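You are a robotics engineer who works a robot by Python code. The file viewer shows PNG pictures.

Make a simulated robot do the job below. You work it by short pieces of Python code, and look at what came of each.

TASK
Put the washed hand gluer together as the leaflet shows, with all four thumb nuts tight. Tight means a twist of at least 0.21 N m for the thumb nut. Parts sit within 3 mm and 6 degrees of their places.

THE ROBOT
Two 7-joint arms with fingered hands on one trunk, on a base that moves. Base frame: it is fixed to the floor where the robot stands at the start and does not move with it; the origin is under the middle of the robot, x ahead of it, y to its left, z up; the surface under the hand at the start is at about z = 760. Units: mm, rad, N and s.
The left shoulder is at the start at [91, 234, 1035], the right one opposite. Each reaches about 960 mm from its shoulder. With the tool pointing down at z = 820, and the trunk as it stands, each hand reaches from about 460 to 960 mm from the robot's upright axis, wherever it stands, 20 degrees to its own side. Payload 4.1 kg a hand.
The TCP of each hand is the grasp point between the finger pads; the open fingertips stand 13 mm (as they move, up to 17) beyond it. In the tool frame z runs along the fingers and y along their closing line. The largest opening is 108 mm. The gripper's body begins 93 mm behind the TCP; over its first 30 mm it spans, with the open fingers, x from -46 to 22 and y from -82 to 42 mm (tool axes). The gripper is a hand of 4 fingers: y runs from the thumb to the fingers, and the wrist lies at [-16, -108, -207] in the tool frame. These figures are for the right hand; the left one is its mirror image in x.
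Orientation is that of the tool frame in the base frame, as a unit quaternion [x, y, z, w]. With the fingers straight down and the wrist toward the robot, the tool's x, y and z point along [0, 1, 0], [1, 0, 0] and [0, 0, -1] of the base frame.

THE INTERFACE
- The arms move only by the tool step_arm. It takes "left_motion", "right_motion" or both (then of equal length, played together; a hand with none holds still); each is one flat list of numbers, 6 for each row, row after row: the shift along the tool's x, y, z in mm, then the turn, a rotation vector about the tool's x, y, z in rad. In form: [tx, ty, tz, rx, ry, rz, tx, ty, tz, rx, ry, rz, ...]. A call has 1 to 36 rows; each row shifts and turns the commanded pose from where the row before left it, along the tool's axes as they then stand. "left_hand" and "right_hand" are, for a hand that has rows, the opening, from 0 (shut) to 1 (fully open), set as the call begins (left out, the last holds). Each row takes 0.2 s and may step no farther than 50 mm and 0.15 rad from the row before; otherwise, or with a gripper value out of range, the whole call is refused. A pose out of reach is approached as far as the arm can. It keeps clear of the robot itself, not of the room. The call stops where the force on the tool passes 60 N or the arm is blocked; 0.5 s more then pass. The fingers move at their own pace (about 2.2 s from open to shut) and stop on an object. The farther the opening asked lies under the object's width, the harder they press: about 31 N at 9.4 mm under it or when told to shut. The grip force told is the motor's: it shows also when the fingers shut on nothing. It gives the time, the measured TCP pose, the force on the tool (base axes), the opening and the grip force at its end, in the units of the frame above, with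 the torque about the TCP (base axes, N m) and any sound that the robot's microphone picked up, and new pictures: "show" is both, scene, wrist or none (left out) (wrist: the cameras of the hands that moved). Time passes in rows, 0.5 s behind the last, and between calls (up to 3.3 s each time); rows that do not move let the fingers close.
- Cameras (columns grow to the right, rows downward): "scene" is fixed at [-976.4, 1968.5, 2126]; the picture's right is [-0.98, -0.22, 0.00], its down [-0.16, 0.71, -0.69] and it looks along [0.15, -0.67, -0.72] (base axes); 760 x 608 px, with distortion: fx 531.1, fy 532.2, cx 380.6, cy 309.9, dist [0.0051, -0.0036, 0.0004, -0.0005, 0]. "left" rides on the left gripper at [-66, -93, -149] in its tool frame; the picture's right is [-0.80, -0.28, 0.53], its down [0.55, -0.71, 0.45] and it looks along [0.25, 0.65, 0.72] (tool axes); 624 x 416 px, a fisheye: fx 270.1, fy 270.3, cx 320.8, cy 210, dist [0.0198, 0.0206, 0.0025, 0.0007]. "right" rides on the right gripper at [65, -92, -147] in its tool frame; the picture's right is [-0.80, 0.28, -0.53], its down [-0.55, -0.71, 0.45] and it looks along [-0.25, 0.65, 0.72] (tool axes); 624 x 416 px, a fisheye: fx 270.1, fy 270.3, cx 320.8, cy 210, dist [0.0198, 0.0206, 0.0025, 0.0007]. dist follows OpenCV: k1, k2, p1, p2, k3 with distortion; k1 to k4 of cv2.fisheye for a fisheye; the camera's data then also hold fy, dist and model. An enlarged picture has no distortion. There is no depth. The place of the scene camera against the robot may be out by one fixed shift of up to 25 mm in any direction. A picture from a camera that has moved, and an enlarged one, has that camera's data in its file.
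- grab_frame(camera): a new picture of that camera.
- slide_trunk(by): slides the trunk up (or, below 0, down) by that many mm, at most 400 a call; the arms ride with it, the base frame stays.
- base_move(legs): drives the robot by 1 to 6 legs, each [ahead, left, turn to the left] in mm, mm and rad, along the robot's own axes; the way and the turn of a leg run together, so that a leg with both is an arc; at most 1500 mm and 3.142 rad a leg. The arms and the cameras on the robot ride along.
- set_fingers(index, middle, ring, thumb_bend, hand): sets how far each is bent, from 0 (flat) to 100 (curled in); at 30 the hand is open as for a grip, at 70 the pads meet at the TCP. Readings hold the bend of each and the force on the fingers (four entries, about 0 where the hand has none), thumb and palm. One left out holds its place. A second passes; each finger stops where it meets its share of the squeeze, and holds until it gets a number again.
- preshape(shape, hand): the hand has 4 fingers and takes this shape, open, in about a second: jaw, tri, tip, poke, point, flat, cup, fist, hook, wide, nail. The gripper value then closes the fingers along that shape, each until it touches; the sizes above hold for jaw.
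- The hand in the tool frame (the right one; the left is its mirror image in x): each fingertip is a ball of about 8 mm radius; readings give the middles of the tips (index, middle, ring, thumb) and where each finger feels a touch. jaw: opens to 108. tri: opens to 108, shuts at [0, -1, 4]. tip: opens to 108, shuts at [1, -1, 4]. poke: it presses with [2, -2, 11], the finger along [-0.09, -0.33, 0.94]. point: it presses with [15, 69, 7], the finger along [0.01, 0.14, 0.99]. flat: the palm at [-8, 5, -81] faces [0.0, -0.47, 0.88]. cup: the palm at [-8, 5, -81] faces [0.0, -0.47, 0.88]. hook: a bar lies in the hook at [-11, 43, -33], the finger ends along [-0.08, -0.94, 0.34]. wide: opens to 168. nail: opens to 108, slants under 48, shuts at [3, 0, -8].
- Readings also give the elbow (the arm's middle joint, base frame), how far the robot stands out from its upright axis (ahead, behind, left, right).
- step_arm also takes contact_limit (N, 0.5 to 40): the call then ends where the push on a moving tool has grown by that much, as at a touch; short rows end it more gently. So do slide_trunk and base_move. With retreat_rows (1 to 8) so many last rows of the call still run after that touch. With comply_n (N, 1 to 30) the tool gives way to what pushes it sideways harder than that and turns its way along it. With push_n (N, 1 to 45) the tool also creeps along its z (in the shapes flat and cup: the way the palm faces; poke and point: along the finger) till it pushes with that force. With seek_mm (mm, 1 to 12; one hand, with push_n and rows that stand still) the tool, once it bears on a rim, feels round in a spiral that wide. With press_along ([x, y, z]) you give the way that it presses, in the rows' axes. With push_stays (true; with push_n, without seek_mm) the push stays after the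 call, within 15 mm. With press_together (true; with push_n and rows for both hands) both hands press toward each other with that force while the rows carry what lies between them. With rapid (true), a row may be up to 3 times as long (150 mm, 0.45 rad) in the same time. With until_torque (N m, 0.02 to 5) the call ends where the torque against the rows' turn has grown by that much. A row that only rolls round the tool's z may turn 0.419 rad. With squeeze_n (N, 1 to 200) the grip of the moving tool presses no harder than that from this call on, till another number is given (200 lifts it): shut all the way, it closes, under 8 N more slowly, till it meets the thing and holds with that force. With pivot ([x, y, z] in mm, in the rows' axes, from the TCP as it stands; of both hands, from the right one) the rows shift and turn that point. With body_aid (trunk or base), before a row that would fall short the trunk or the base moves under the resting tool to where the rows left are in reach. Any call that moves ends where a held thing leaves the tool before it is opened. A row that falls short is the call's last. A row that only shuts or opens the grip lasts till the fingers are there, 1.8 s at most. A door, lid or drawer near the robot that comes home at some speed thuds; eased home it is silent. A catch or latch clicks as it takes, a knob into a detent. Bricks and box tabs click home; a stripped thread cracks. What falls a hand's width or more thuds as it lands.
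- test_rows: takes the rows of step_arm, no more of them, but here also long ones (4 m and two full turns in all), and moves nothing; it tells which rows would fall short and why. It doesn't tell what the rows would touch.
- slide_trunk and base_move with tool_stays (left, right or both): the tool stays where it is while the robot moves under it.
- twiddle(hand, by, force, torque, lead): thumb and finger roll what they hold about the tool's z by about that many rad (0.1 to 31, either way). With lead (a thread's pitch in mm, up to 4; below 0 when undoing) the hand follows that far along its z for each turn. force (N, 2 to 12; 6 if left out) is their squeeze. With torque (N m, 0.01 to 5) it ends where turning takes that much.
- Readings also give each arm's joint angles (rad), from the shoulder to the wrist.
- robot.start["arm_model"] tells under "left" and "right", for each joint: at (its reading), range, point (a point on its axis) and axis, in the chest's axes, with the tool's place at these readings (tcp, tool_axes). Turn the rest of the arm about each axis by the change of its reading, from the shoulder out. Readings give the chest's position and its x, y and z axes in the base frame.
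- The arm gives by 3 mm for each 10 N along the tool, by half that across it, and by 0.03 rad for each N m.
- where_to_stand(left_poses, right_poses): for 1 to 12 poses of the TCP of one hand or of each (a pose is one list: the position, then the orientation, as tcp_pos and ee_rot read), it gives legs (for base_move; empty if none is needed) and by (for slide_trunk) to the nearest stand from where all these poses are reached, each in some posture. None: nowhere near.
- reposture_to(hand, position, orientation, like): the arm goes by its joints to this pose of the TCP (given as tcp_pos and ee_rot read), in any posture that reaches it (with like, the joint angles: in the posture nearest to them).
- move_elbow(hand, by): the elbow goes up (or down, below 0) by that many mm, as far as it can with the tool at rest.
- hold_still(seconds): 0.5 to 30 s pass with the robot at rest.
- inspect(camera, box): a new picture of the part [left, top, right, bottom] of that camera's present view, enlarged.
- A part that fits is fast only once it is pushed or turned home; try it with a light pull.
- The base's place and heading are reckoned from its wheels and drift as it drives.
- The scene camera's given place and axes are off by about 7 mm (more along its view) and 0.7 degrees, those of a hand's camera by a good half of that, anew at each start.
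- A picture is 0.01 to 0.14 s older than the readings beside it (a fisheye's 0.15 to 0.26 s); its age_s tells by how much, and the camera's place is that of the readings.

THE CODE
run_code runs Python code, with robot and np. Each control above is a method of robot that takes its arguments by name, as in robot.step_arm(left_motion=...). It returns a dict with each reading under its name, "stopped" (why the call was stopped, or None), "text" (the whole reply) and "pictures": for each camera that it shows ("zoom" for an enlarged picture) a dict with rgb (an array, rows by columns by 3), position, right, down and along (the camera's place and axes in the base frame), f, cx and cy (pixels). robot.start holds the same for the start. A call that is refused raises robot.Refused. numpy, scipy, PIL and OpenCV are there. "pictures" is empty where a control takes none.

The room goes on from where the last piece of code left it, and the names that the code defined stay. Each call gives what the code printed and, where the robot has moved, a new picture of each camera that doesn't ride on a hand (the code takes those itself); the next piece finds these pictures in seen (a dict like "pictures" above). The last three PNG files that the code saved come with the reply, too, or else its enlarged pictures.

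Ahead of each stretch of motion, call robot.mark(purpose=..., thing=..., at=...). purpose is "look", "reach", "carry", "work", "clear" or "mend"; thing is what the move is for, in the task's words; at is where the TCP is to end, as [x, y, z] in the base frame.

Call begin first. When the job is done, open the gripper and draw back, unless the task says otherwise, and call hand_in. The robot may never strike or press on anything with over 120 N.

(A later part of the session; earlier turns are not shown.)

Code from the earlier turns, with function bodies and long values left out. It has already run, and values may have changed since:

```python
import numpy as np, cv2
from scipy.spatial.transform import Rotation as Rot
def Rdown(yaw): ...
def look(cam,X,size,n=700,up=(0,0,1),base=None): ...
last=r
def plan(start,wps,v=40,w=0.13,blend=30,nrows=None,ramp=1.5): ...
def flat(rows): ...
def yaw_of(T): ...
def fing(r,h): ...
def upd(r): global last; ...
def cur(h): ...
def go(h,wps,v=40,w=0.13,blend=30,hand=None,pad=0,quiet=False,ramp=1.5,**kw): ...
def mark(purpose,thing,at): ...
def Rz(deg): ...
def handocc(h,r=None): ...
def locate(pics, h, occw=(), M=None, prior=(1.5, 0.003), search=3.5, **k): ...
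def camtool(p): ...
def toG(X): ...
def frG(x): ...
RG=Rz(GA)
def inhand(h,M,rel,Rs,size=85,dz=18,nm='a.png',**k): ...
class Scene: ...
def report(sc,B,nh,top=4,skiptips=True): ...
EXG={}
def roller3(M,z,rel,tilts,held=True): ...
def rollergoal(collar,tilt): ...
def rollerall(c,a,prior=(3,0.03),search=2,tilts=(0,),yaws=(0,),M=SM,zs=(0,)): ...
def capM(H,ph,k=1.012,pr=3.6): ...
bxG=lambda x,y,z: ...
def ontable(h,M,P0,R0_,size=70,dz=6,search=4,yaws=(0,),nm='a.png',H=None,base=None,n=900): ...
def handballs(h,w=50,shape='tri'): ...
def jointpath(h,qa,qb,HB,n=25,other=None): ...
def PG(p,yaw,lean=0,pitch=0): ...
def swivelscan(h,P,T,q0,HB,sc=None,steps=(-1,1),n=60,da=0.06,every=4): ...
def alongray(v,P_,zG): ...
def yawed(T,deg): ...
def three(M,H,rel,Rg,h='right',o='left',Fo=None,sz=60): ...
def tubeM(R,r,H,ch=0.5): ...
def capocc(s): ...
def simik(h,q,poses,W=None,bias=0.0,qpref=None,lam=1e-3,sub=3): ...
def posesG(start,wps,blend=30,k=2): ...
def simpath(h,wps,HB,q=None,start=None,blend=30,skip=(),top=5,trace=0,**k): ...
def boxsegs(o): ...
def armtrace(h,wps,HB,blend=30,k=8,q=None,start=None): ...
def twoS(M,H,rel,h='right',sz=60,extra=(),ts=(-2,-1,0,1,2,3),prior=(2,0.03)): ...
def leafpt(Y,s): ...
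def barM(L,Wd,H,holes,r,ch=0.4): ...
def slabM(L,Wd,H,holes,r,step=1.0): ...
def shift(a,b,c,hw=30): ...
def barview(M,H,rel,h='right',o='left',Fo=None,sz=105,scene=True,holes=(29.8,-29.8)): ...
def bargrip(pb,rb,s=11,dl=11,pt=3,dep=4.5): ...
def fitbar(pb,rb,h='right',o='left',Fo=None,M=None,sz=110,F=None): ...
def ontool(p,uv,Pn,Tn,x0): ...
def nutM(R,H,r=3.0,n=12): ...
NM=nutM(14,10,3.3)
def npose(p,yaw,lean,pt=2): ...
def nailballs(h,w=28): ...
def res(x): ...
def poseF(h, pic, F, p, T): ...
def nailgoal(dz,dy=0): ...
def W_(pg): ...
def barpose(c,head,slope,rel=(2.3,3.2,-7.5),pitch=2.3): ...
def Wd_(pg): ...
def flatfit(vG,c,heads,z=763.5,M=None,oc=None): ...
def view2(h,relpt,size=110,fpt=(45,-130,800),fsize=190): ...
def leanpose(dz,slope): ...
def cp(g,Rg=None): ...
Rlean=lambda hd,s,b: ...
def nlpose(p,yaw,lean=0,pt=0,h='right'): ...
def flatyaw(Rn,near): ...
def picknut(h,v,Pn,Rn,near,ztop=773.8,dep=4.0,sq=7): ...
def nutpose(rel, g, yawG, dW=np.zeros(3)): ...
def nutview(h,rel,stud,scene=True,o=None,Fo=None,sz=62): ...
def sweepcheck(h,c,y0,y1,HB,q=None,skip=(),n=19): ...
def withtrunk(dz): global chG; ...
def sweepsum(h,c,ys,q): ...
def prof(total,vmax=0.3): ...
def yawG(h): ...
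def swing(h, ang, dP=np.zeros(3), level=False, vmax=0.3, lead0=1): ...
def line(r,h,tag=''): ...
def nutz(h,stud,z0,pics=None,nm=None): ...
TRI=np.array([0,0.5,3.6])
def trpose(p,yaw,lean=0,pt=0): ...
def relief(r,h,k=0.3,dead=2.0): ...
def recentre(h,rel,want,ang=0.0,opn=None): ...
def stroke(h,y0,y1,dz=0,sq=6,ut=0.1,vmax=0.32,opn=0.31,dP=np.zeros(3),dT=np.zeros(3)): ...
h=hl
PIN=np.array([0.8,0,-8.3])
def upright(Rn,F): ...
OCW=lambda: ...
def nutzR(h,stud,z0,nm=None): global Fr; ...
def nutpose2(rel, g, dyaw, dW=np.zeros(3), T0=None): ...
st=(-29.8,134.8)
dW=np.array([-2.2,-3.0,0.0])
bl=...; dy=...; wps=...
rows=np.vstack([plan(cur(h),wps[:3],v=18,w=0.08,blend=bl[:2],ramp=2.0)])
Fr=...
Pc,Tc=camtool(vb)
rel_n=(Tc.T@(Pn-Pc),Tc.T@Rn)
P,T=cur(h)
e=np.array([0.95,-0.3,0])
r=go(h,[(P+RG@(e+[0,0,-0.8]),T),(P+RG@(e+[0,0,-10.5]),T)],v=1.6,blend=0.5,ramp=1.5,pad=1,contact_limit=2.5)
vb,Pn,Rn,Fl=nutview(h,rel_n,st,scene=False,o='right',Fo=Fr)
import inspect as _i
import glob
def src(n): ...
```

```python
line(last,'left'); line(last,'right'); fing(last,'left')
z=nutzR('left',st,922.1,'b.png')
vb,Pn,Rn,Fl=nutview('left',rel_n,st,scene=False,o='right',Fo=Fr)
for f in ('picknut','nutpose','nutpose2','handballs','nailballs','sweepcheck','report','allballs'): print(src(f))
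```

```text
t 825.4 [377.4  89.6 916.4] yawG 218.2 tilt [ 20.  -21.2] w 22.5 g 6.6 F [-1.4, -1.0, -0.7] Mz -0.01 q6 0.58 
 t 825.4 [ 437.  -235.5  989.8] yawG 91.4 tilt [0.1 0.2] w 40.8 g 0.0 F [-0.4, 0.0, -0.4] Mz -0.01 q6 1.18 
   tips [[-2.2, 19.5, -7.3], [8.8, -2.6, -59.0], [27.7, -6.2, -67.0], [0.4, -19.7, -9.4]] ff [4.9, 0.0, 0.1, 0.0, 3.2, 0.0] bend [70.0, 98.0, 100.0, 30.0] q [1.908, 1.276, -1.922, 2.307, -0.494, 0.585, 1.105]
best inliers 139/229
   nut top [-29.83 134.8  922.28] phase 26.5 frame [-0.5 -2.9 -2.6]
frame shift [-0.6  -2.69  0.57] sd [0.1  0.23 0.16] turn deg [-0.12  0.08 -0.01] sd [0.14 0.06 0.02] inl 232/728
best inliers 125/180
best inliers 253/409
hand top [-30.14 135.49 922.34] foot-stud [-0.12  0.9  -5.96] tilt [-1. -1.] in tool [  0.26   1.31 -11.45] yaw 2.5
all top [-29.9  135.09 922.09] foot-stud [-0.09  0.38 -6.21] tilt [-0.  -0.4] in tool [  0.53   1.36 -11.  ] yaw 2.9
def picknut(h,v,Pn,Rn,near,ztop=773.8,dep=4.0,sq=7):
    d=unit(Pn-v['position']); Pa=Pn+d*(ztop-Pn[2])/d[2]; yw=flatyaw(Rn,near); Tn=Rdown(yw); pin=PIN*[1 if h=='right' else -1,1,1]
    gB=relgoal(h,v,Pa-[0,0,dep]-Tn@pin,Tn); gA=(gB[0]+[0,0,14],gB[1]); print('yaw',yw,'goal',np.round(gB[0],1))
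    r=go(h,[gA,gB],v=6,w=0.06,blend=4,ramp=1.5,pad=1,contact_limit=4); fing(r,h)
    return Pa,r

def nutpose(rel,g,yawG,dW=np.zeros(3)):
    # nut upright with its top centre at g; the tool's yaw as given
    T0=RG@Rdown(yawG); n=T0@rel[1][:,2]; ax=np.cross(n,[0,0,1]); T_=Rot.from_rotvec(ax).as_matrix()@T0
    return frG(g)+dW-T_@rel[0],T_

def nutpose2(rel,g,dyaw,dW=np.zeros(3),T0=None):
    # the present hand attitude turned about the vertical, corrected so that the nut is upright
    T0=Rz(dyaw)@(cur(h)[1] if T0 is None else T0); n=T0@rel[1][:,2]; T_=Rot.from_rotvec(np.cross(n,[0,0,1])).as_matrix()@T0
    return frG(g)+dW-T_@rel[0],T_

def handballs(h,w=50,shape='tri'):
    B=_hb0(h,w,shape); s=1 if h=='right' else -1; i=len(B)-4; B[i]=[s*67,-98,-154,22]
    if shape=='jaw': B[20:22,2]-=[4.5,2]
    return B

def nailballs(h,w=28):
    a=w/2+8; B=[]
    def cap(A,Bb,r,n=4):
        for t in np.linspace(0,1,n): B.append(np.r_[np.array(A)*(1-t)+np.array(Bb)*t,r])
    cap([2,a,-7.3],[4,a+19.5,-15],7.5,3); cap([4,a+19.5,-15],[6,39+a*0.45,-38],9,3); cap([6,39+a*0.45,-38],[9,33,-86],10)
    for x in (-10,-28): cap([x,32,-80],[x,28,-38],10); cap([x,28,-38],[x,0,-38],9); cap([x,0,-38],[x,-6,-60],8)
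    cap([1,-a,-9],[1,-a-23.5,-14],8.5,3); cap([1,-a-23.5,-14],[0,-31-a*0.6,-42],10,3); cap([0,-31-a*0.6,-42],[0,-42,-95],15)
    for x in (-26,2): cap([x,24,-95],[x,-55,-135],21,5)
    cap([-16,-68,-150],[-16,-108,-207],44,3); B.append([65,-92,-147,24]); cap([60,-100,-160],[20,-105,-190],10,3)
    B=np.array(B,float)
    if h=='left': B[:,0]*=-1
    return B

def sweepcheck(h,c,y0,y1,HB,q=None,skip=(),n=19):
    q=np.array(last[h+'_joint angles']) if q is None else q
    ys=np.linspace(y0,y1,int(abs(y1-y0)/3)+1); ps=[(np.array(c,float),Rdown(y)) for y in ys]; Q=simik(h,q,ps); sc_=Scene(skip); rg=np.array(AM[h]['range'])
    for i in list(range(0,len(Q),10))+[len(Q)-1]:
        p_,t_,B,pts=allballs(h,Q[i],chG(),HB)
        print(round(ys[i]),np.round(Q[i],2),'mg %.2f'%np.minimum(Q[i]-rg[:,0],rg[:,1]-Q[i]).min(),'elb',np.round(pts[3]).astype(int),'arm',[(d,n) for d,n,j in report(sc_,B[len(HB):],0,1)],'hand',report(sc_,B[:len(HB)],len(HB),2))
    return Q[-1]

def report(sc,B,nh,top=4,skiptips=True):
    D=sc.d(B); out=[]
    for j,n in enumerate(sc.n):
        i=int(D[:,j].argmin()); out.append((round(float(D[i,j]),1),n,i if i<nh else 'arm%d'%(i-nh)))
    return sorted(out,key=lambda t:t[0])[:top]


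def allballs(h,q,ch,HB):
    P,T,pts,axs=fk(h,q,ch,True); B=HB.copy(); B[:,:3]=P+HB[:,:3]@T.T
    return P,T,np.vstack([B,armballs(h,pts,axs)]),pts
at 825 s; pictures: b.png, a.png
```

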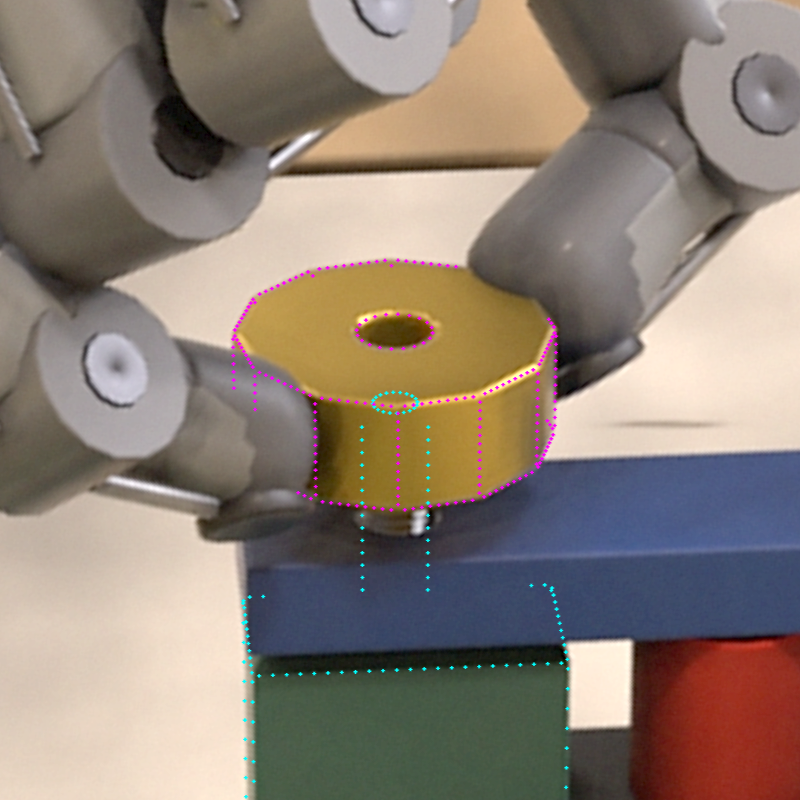

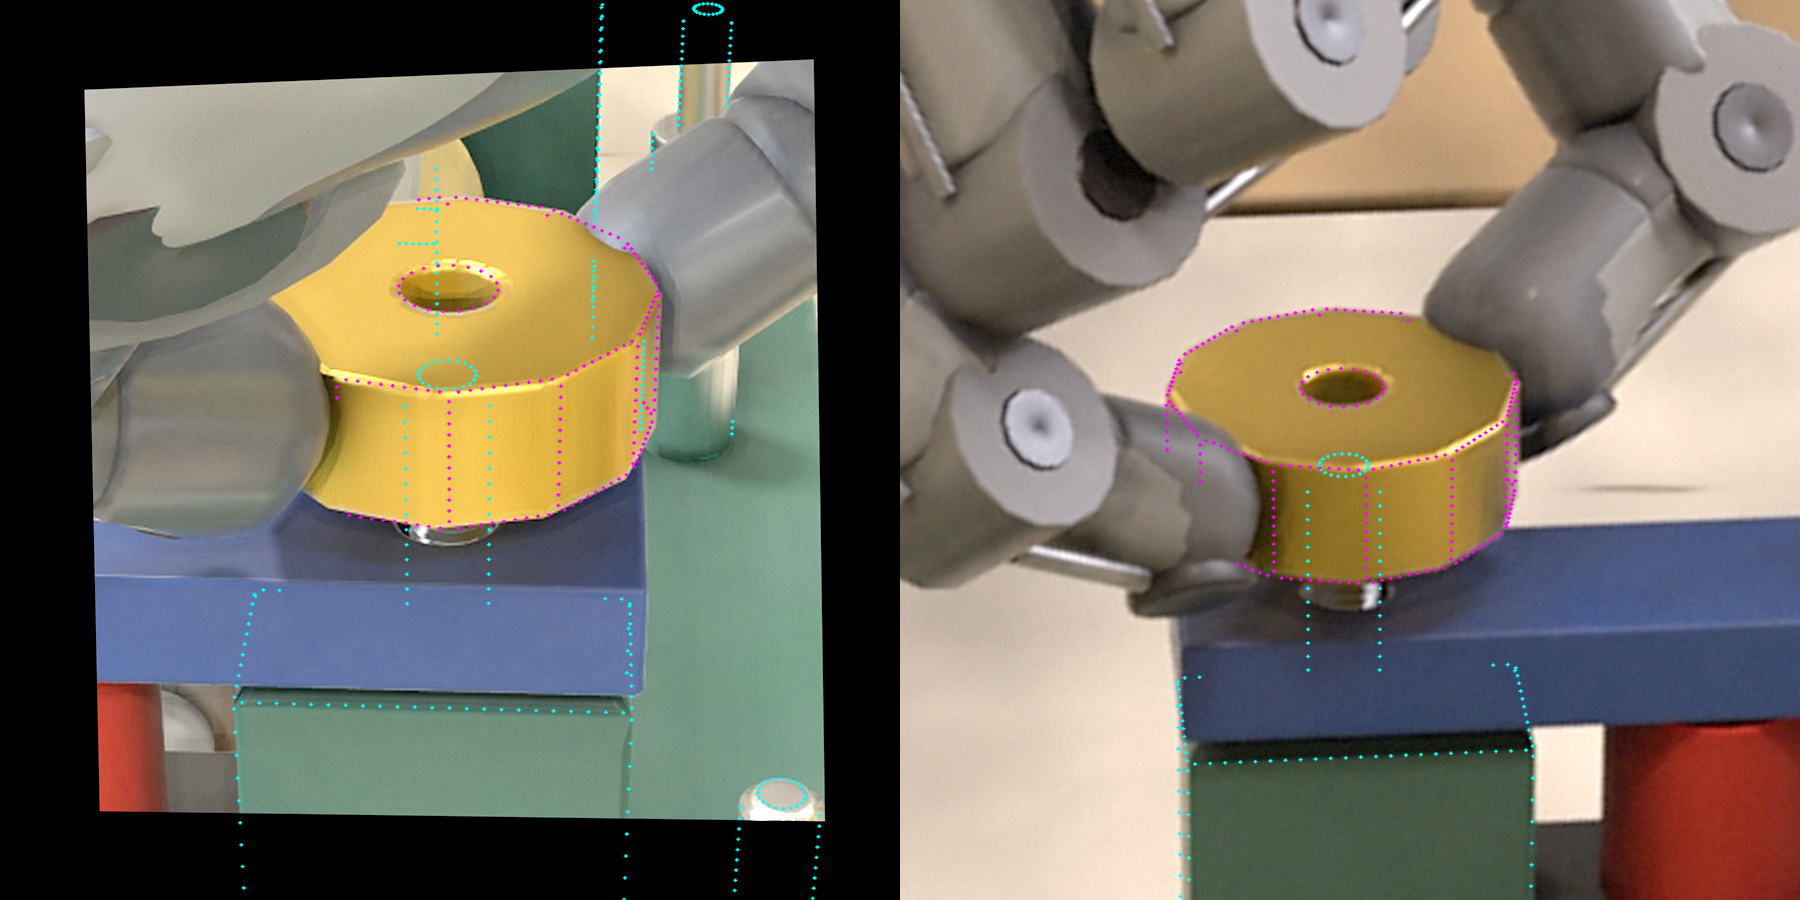

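```python
h='left'
P,T=cur(h); cn=P+T@np.array([0.45,0.5,-11.2]); print('nut top W',np.round(cn,1), 'vs frame',np.round(frG([-29.8,134.8,922.2]),1))
Tg=RG@Rdown(235); g=(cn-Tg@np.array([-0.2,0.5,0.5]),Tg)
rows=np.vstack([np.zeros((2,6)),plan((P,T),[g],v=5,w=0.11,blend=5,ramp=1.5)])
print(len(rows))
q=np.array(last['left_joint angles']); 
Pq,Tq=P.copy(),T.copy(); sc_=Scene(('barL',)); HB=nailballs('left',39)
for i,rw in enumerate(rows):
    Pq=Pq+Tq@rw[:3]; Tq=Tq@Rot.from_rotvec(rw[3:]).as_matrix()
    B=HB.copy(); B[:,:3]=Pq+HB[:,:3]@Tq.T
    # distance to the nut itself
    d=B[:,:3]-cn; rr=np.hypot(d[:,0],d[:,1])-14; zz=np.maximum(d[:,2],-13-d[:,2]); dn=(np.hypot(np.maximum(rr,0),np.maximum(zz,0))+np.minimum(np.maximum(rr,zz),0)-B[:,3]).min()
    print(i,np.round(Pq,1),'nut %.1f'%dn,report(sc_,B,len(B),2))
print(robot.test_rows(left_motion=flat(rows))['text'][:300])
```

```text
nut top W [373.4  93.1 926.3] vs frame [375.6  93.8 926.7]
9
0 [377.4  89.6 916.4] nut 5.5 [(-62.0, 'sill', 54), (-14.1, 'wall', 56)]
1 [377.4  89.6 916.4] nut 5.5 [(-62.0, 'sill', 54), (-14.1, 'wall', 56)]
2 [377.2  89.8 917. ] nut 5.4 [(-64.3, 'sill', 54), (-16.2, 'wall', 56)]
3 [376.5  90.5 918.8] nut 5.3 [(-70.4, 'sill', 54), (-23.0, 'wall', 56)]
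4 [375.9  91.2 920.7] nut 5.4 [(-69.4, 'sill', 54), (-30.7, 'wall', 56)]
5 [375.3  91.9 922.5] nut 5.9 [(-65.2, 'sill', 54), (-39.3, 'wall', 56)]
6 [374.6  92.5 924.3] nut 6.8 [(-62.0, 'sill', 54), (-48.6, 'wall', 56)]
7 [374.   93.2 926.2] nut 7.5 [(-58.5, 'wall', 56), (-56.0, 'sill', 54)]
8 [373.8  93.4 926.8] nut 7.7 [(-62.0, 'wall', 56), (-53.4, 'sill', 54)]
every row is in reach
left fingertips at the last pose, as now bent (base frame): [[365.0, 87.0, 935.0], [385.0, 101.0, 986.0], [402.0, 95.0, 994.0], [385.0, 119.0, 936.0]]
at 825 s; pictures: scene
```

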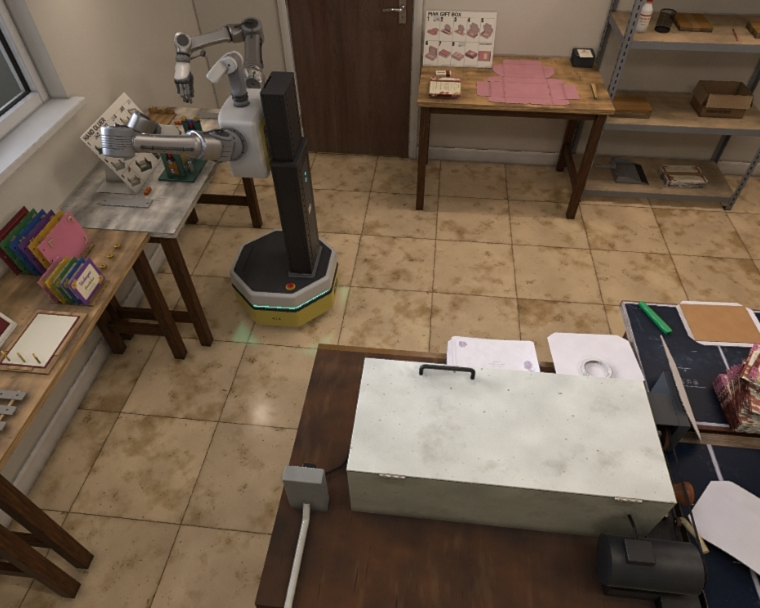

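```python
Pq,Tq=P.copy(),T.copy(); worst=99
for i,rw in enumerate(rows):
    Pq=Pq+Tq@rw[:3]; Tq=Tq@Rot.from_rotvec(rw[3:]).as_matrix()
    B=HB.copy(); B[:,:3]=np.array([toG(x) for x in Pq+HB[:,:3]@Tq.T])
    rp=report(sc_,B,len(B),3); print(i,rp); worst=min(worst,rp[0][0])
print(list(EXG.keys()) if isinstance(EXG,dict) else EXG)
```

```text
0 [(13.4, 'nLB', 37), (13.5, 'stud-1+1', 34), (17.5, 'post-1+1', 34)]
1 [(13.4, 'nLB', 37), (13.5, 'stud-1+1', 34), (17.5, 'post-1+1', 34)]
2 [(13.6, 'stud-1+1', 34), (14.4, 'nLB', 37), (18.2, 'post-1+1', 34)]
3 [(14.0, 'stud-1+1', 34), (17.1, 'nLB', 35), (20.4, 'post-1+1', 34)]
4 [(14.8, 'stud-1+1', 34), (19.6, 'nLB', 35), (22.7, 'post-1+1', 34)]
5 [(15.8, 'stud-1+1', 34), (22.1, 'nLB', 35), (25.0, 'post-1+1', 34)]
6 [(17.0, 'stud-1+1', 34), (24.8, 'nLB', 35), (27.5, 'post-1+1', 34)]
7 [(18.5, 'stud-1+1', 34), (27.5, 'nLB', 35), (29.7, 'post-1+1', 0)]
8 [(19.0, 'stud-1+1', 34), (28.4, 'nLB', 35), (30.2, 'post-1+1', 0)]
['steel', 'orangeR', 'plateR', 'orangeL', 'barL', 'plateL', 'barR', 'nRB', 'nRF', 'nLB', 'cards']
at 825 s; pictures: none, as the robot has not moved
```

```python
mark('reach','thumb nut (left front)',g[0])
r=upd(robot.step_arm(left_motion=flat(rows),left_hand=0.37)); line(r,h,'upright')
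if not r['stopped']:
    r=upd(robot.preshape(shape='tri',hand='left')); line(r,h,'tri'); fing(r,h)
z=nutzR('left',st,922.1,'b.png')
v,Pt,Rt,rel=inhand(h,NM,[-0.2,1.0,0.5],[Rz(a) for a in (0,10,20)],size=70,dz=8)
```

```text
upright t 828.9 [374.8  92.7 925.5] yawG 235.5 tilt [0.3 0.1] w 39.5 g 0.1 F [-0.1, 0.8, -1.0] Mz 0.0 q6 0.79 
tri t 829.8 [375.3  92.3 927.9] yawG 235.5 tilt [0.4 0. ] w 103.3 g 0.0 F [0.5, -0.3, -0.2] Mz 0.01 q6 0.79 
   tips [[-8.1, 61.1, 3.7], [10.2, 56.7, 5.8], [26.4, -9.1, -59.9], [6.7, -60.0, 3.2]] ff [0.0, 0.1, 0.0, 0.0, 0.0, 0.1] bend [31.0, 33.0, 95.0, 29.0] q [2.155, 1.075, -2.103, 2.145, -0.358, 0.794, 1.606]
best inliers 128/278
   nut top [-29.92 134.8  922.27] phase 23.1 frame [-0.6 -2.8 -2.5]
best inliers 180/228
in tool [-1.19  1.53  1.11] rot vs first [0.25 0.62 3.28]
at 830 s; pictures: scene, b.png, a.png
```

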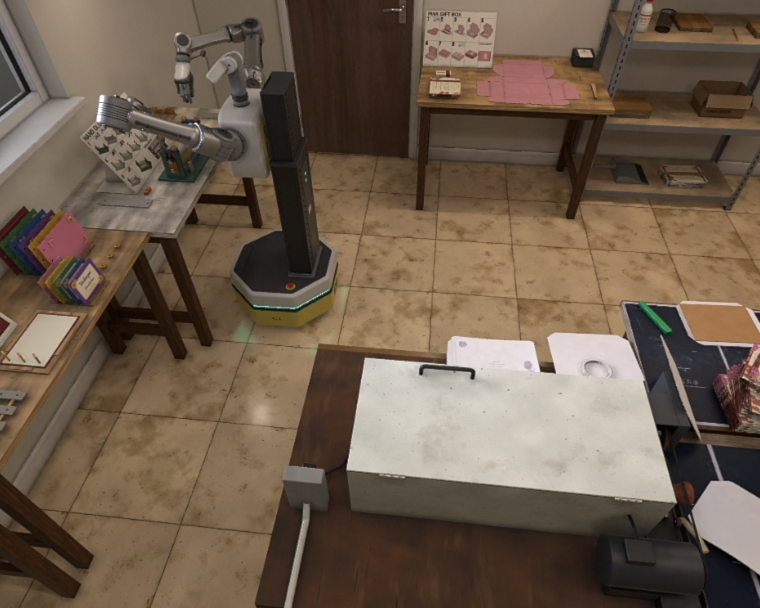

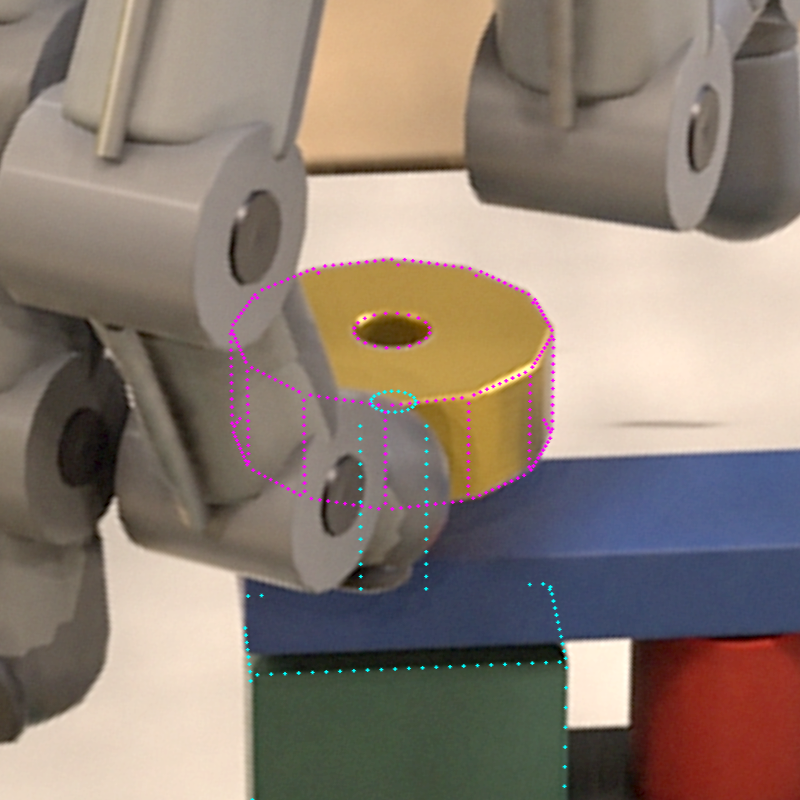

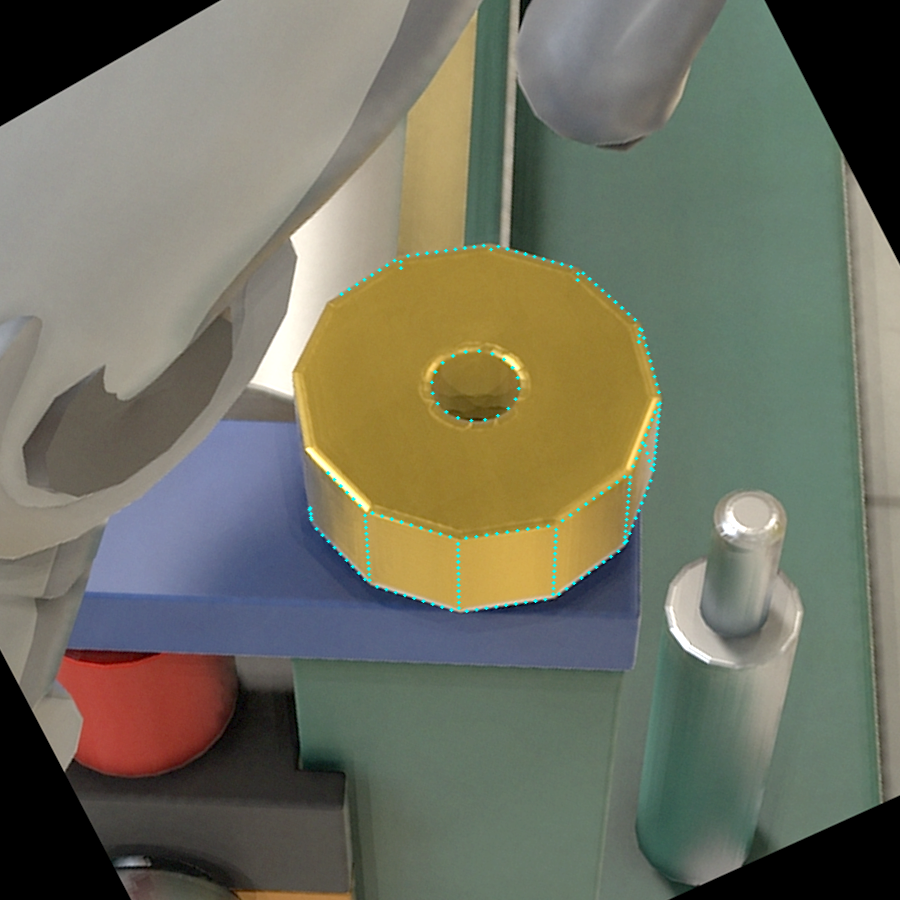

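```python
P,T=cur(h); cn=P+T@rel[0]; Tl=Rdown(yaw_of(T)); g=(cn-Tl@np.array([-0.2,1.0,-1.3]),Tl)
rows=np.vstack([plan((P,T),[g],v=1.2,ramp=1),np.zeros((4,6))]); print(len(rows))
mark('work','thumb nut (left front)',g[0])
r=upd(robot.step_arm(left_motion=flat(rows),left_hand=0.31)); line(r,h,'close in')
v,Pt,Rt,rel=inhand(h,NM,[-0.2,1.0,-1.3],[Rz(a) for a in (0,10,20)],size=70,dz=8)
```

```text
8
close in t 831.9 [375.2  91.  925.5] yawG 235.5 tilt [-0.3 -0.1] w 33.4 g 0.1 F [1.4, -0.4, 0.7] Mz -0.02 q6 0.79 
best inliers 165/208
in tool [ 0.47  1.16 -2.14] rot vs first [-0.04  0.73  3.54]
at 832 s; pictures: scene, a.png
```

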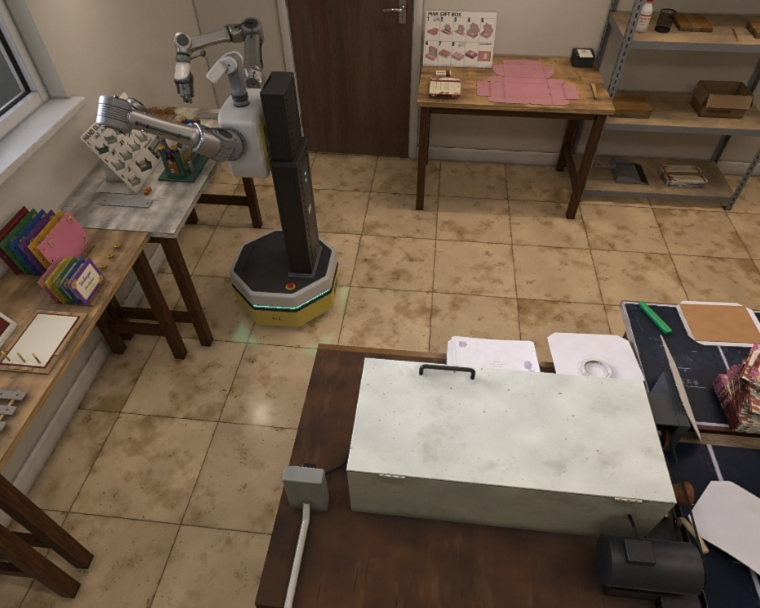

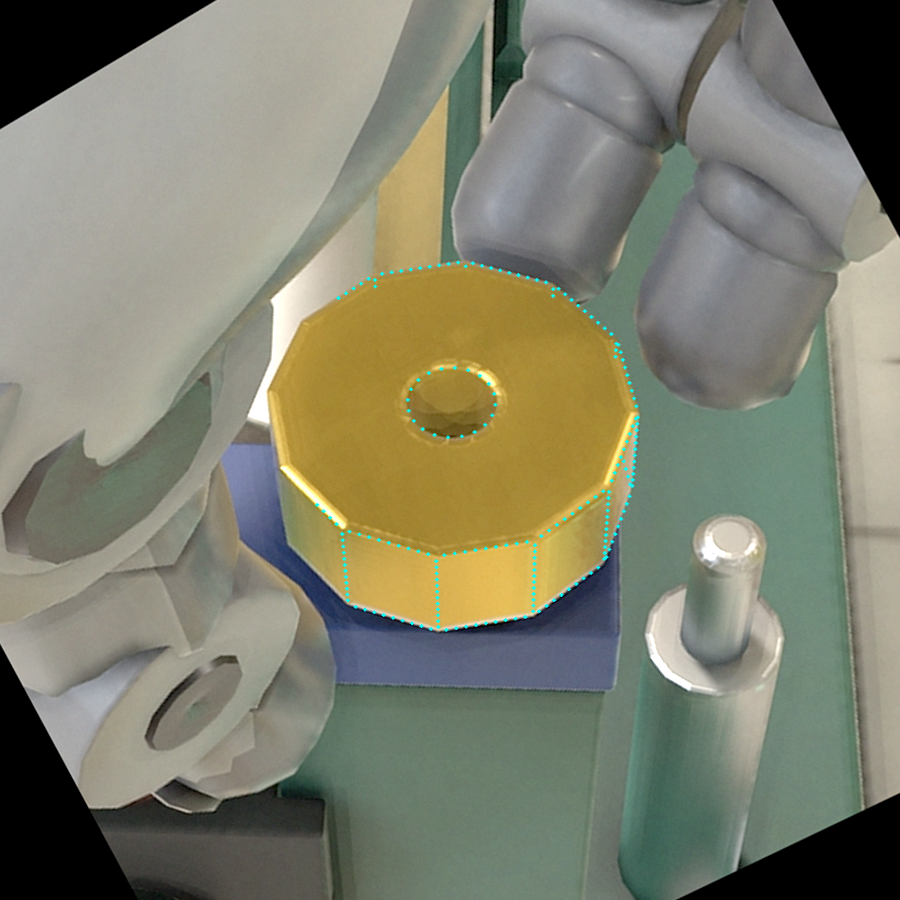

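```python
z=922.2
r=stroke(h,235,25,dz=0.4,sq=6,ut=0.1,vmax=0.32,opn=0.31)
z=nutzR(h,st,z-0.5,'b.png')
if not r['stopped']:
    r=stroke(h,235,25,dz=0.4,sq=6,ut=0.1,vmax=0.32,opn=0.31,dP=relief(r,h,0.2,3))
    z=nutzR(h,st,z-0.5,'b.png')
v,Pt,Rt,rel=inhand(h,NM,[-0.2,1.0,-1.3],[Rz(a) for a in (0,10,20)],size=70,dz=8)
```

```text
turn  t 836.0 [375.1  90.9 925.8] yawG 24.8 tilt [-0.   0.7] w 20.5 g 5.7 F [2.3, 2.5, -0.5] Mz 0.03 q6 1.60 
best inliers 126/189
   nut top [-29.7  134.8  921.72] phase 11.3 frame [-0.3 -3.7 -2.7]
back  t 840.3 [373.8  91.9 925.3] yawG 235.4 tilt [-0.2  0.3] w 34.0 g 0.0 F [0.5, -0.7, 0.1] Mz -0.01 q6 0.77 
turn  t 844.0 [374.8  91.5 925.6] yawG 25.4 tilt [-0.1  0.2] w 19.4 g 6.0 F [1.6, -4.0, 0.0] Mz 0.04 q6 1.62 
best inliers 121/199
   nut top [-29.77 134.8  921.12] phase 14.1 frame [-2.1 -1.6 -1.4]
best inliers 116/161
in tool [ 0.52  0.78 -0.62] rot vs first [-0.82 -0.41 20.96]
at 844 s; pictures: scene, b.png, a.png
```

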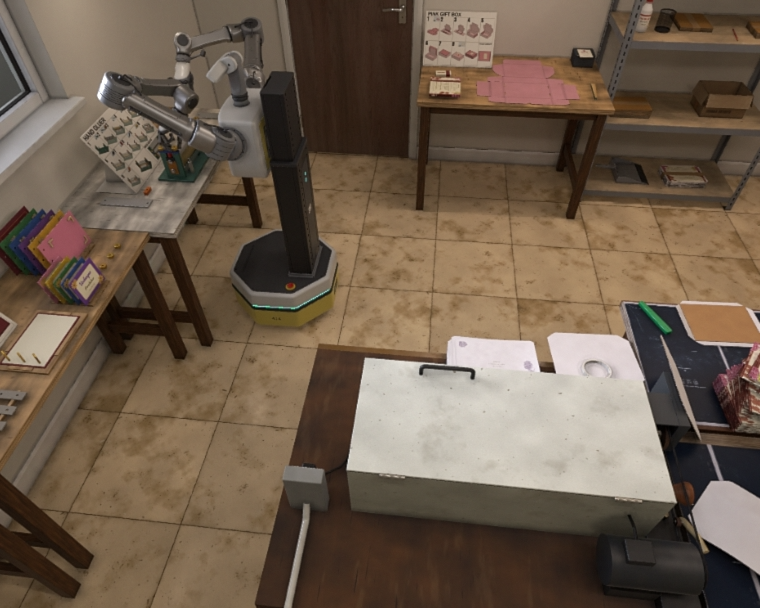

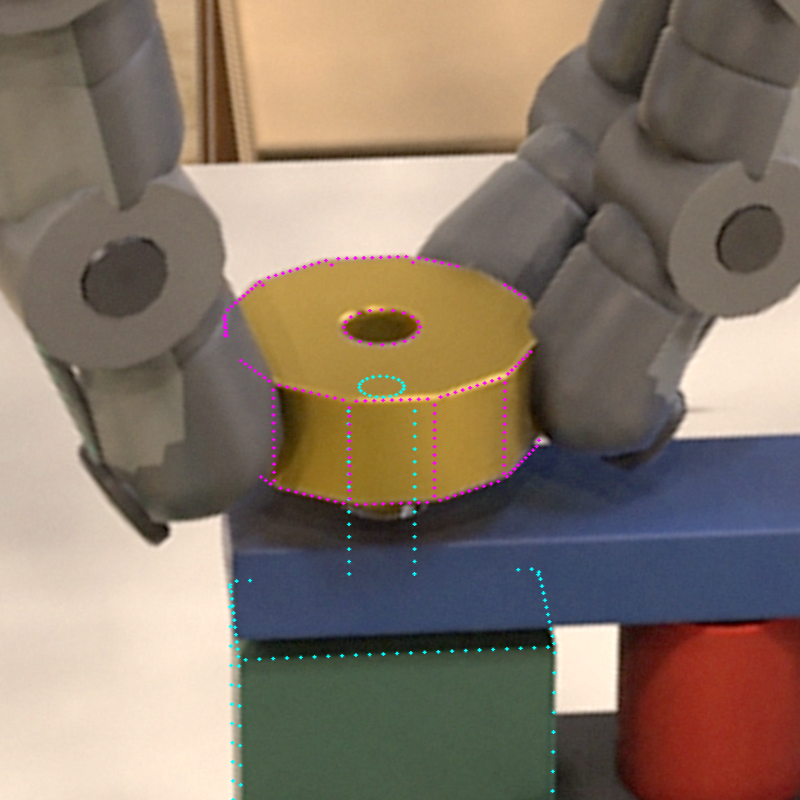

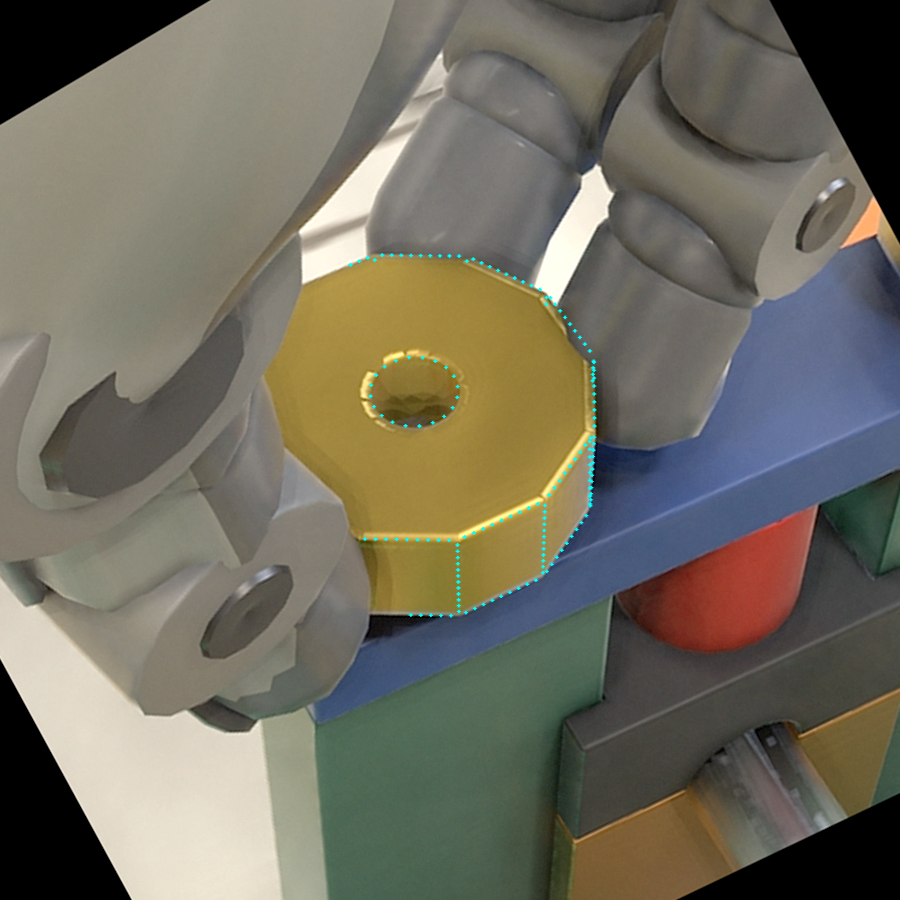

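```python
for k in range(4):
    r=stroke(h,235,25,dz=0.55,sq=6,ut=0.1,vmax=0.32,opn=0.31,dP=relief(r,h,0.2,3))
    z=nutzR(h,st,z-0.55,'b.png')
    v,Pt,Rt,rel=inhand(h,NM,[-0.2,1.0,-0.6],[Rz(a) for a in (0,10,20)],size=70,dz=8)
    if r['stopped'] or abs(rel[0][2]+0.5)>1.8 or np.hypot(rel[0][0],rel[0][1]-0.8)>2: break
```

```text
back  t 848.7 [374.4  92.1 925. ] yawG 235.2 tilt [-0.3  0.1] w 33.8 g 0.1 F [0.1, -0.1, 0.0] Mz 0.06 q6 0.79 
turn  t 852.8 [375.6  91.9 924.5] yawG 24.9 tilt [-0.1  0.1] w 20.3 g 6.2 F [-0.3, 1.8, 0.4] Mz 0.06 q6 1.63 
best inliers 135/208
   nut top [-29.88 134.8  920.53] phase 20.4 frame [-2.1 -1.3 -1.2]
best inliers 128/164
in tool [-0.55  0.1  -0.74] rot vs first [-1.18 -0.15 -1.98]
back  t 856.7 [375.8  92.1 924.7] yawG 235.1 tilt [-0.4  0.2] w 33.4 g 0.1 F [0.9, 0.2, -0.2] Mz 0.01 q6 0.80 
turn  t 860.4 [375.1  91.5 924. ] yawG 24.9 tilt [0.  0.3] w 21.5 g 3.8 F [1.0, 0.4, 0.3] Mz 0.04 q6 1.59 
best inliers 122/217
   nut top [-29.73 134.8  919.98] phase 11.5 frame [-2.2 -1.7 -1.3]
best inliers 123/180
in tool [-0.01  0.45 -0.05] rot vs first [-0.68  1.03 16.25]
back  t 864.3 [374.8  91.7 925.8] yawG 235.4 tilt [-0.2  0.4] w 33.9 g 0.0 F [-0.8, -0.7, -0.6] Mz -0.01 q6 0.77 
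turn  t 868.1 [374.4  92.2 925.3] yawG 25.0 tilt [-0.1 -0.1] w 19.4 g 6.2 F [-1.9, 0.6, -0.4] Mz 0.03 q6 1.60 
best inliers 127/202
   nut top [-29.76 134.8  919.43] phase 14.0 frame [-2.1 -1.6 -1.4]
best inliers 122/171
in tool [-0.46  0.32  0.68] rot vs first [-1.32 -0.12 18.57]
back  t 872.0 [375.4  92.1 924.1] yawG 235.1 tilt [-0.2  0.4] w 33.1 g 0.0 F [-0.1, -0.4, -0.2] Mz -0.02 q6 0.78 
turn  t 875.7 [375.4  91.7 924.3] yawG 25.0 tilt [-0.1  0.3] w 19.2 g 6.1 F [0.4, -1.0, 0.2] Mz 0.0 q6 1.62 
best inliers 122/186
   nut top [-29.79 134.8  918.85] phase 22.4 frame [-2.2 -1.7 -1.4]
best inliers 106/161
in tool [ 0.41 -0.63 -0.11] rot vs first [-2.7  -1.9  21.05]
at 876 s; pictures: scene, b.png, a.png
```

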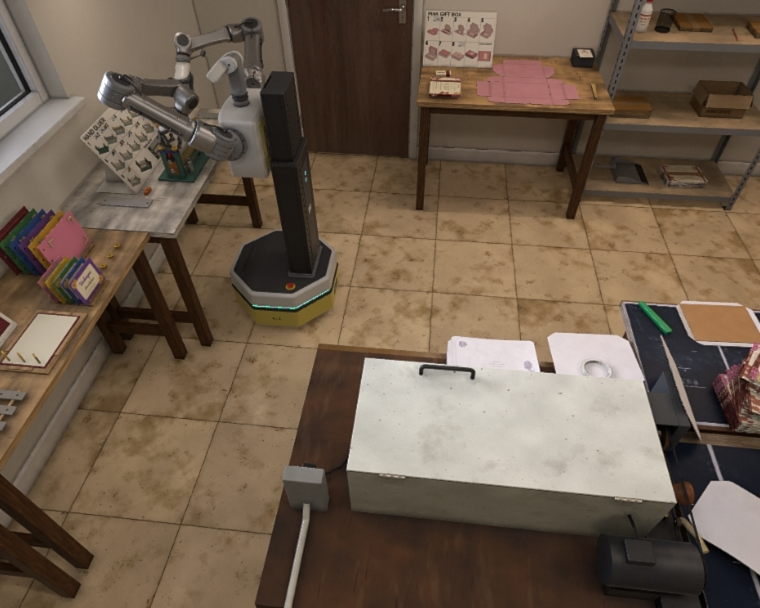

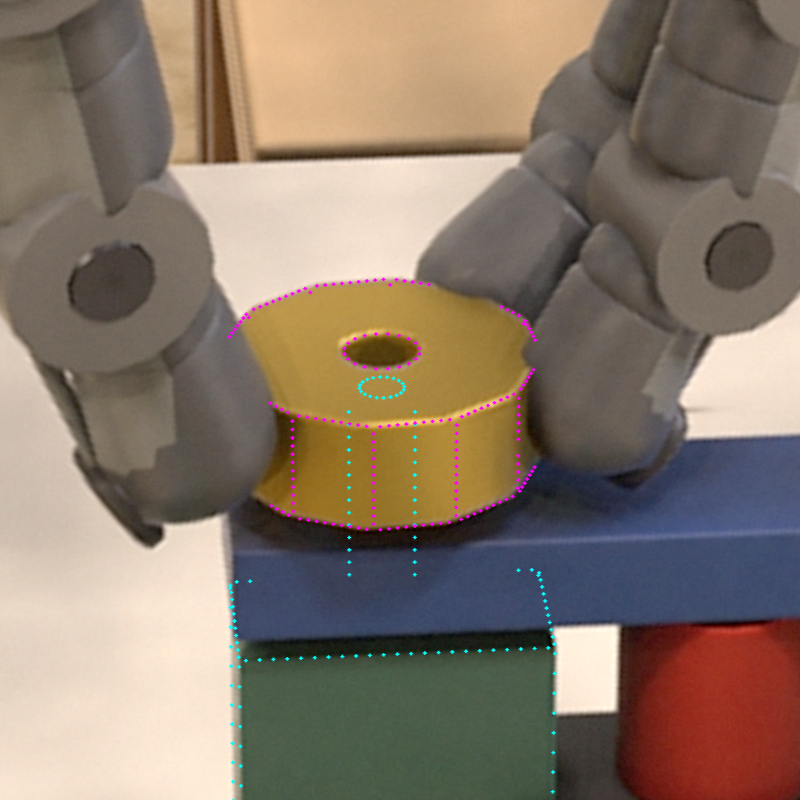

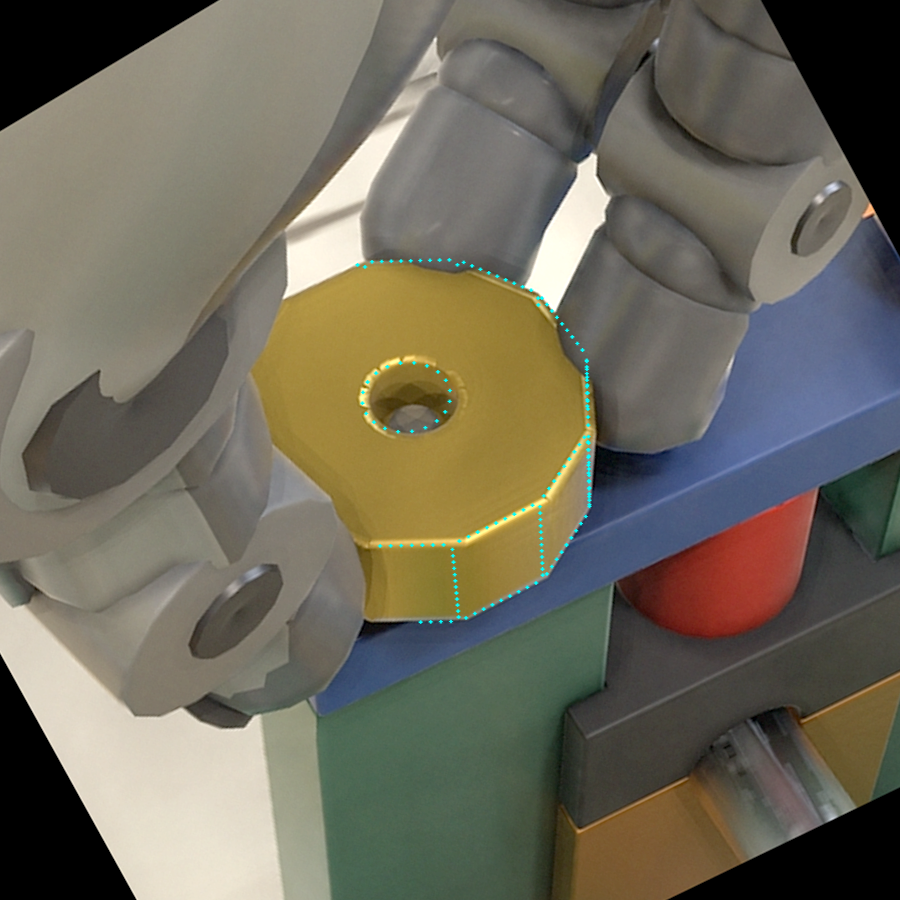

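```python
for k in range(2):
    r=stroke(h,235,25,dz=0.55 if k==0 else 0.4,sq=6,ut=0.1,vmax=0.32,opn=0.31,dP=relief(r,h,0.2,3))
    z=nutzR(h,st,z-0.55,'b.png')
    v,Pt,Rt,rel=inhand(h,NM,[-0.2,0.6,0],[Rz(a) for a in (0,10,20)],size=70,dz=8)
    if r['stopped'] or abs(rel[0][2]+0.0)>1.8 or np.hypot(rel[0][0],rel[0][1]-0.6)>2: break
print(r['stopped'])
```

```text
back  t 879.6 [374.   92.1 924.6] yawG 235.5 tilt [-0.   0.4] w 32.6 g 0.1 F [0.6, -0.4, -0.3] Mz 0.0 q6 0.78 
turn  t 883.3 [374.   92.  924.2] yawG 24.9 tilt [0.1 0.4] w 18.5 g 6.1 F [1.4, 1.8, 0.4] Mz 0.05 q6 1.62 
best inliers 126/201
   nut top [-29.83 134.8  918.25] phase 23.4 frame [-2.1 -1.5 -1.3]
best inliers 105/170
in tool [-0.23 -0.22  0.45] rot vs first [-2.89 -1.6   0.44]
back  t 887.4 [374.5  92.7 922.1] yawG 235.2 tilt [-0.2  0.2] w 33.7 g 0.1 F [-0.8, 0.1, 0.6] Mz 0.0 q6 0.79 
turn  t 891.5 [373.4  93.6 924.4] yawG 25.0 tilt [-0.1  0.1] w 21.3 g 4.9 F [-0.4, 2.0, -0.2] Mz 0.04 q6 1.63 
best inliers 132/202
   nut top [-29.83 134.8  918.11] phase 21.7 frame [-2.1 -1.6 -1.3]
best inliers 116/180
in tool [-0.63  0.11  0.67] rot vs first [-3.06 -2.02 -0.8 ]
None
at 891 s; pictures: scene, b.png, a.png
```

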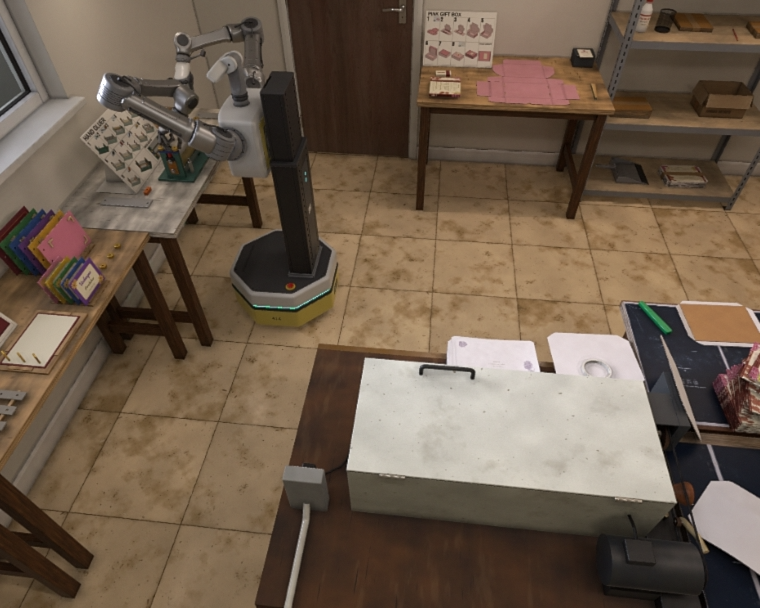

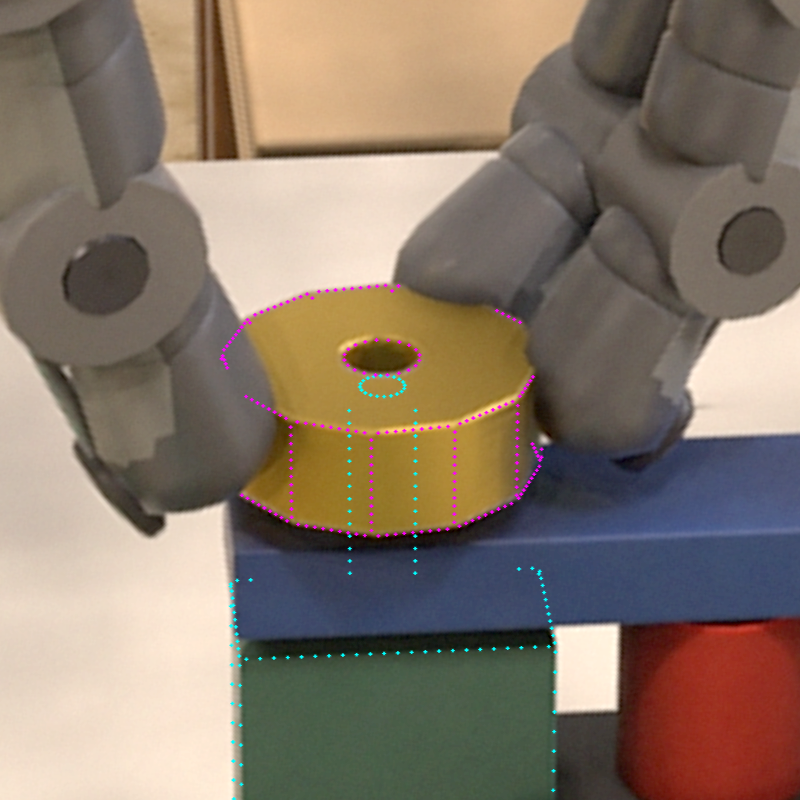

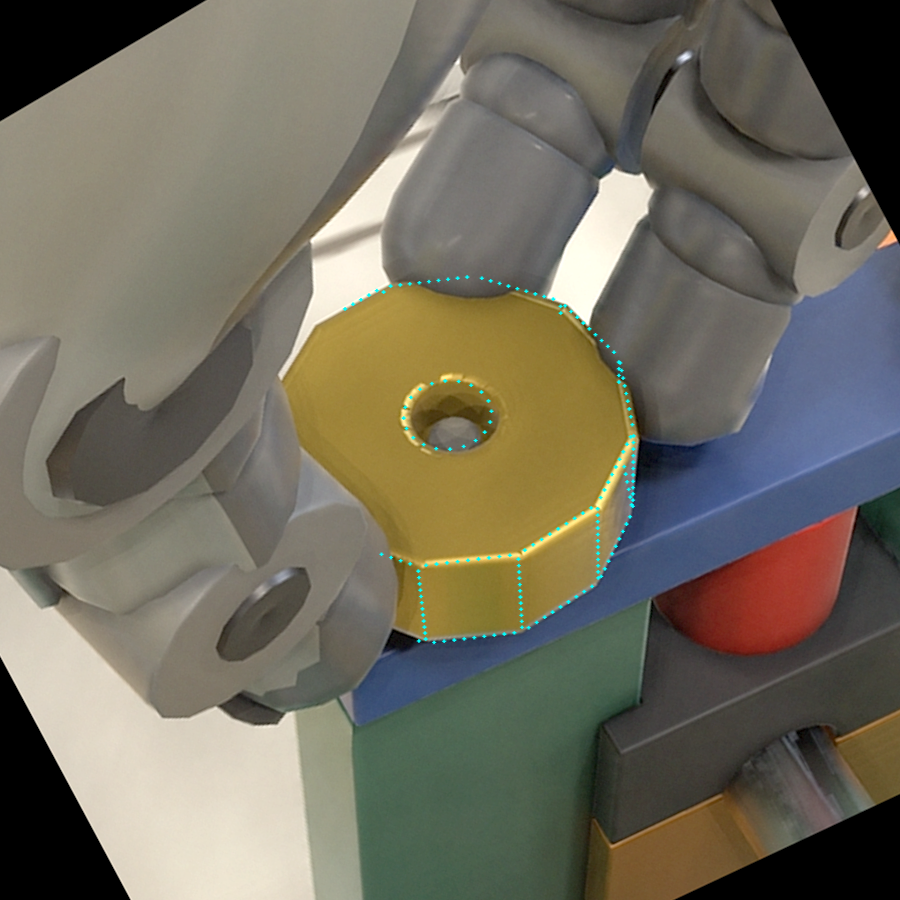

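```python
P,T=cur(h); tgt=np.array([374.8,92.0,922.0]); 
rows=np.vstack([swing(h,-np.radians(140-yawG(h)),tgt-P,level=False,vmax=0.38,lead0=1),np.zeros((1,6))])
r=upd(robot.step_arm(left_motion=flat(rows),left_hand=0.31)); line(r,h,'back')
z=nutzR(h,st,918.1,'b.png')
v,Pt,Rt,rel=inhand(h,NM,[-0.2,0.6,-0.8],[Rz(a) for a in (0,10,20)],size=70,dz=8)
```

```text
back t 894.5 [375.6  90.9 922.7] yawG 140.4 tilt [-0.1  0.2] w 32.2 g 0.1 F [-0.7, 0.8, -0.7] Mz -0.02 q6 1.62 
best inliers 142/254
   nut top [-29.97 134.8  918.22] phase 7.4 frame [-2.2 -1.5 -1. ]
best inliers 160/206
in tool [-0.44  2.88  0.69] rot vs first [0.17 1.02 3.62]
at 894 s; pictures: scene, b.png, a.png
```

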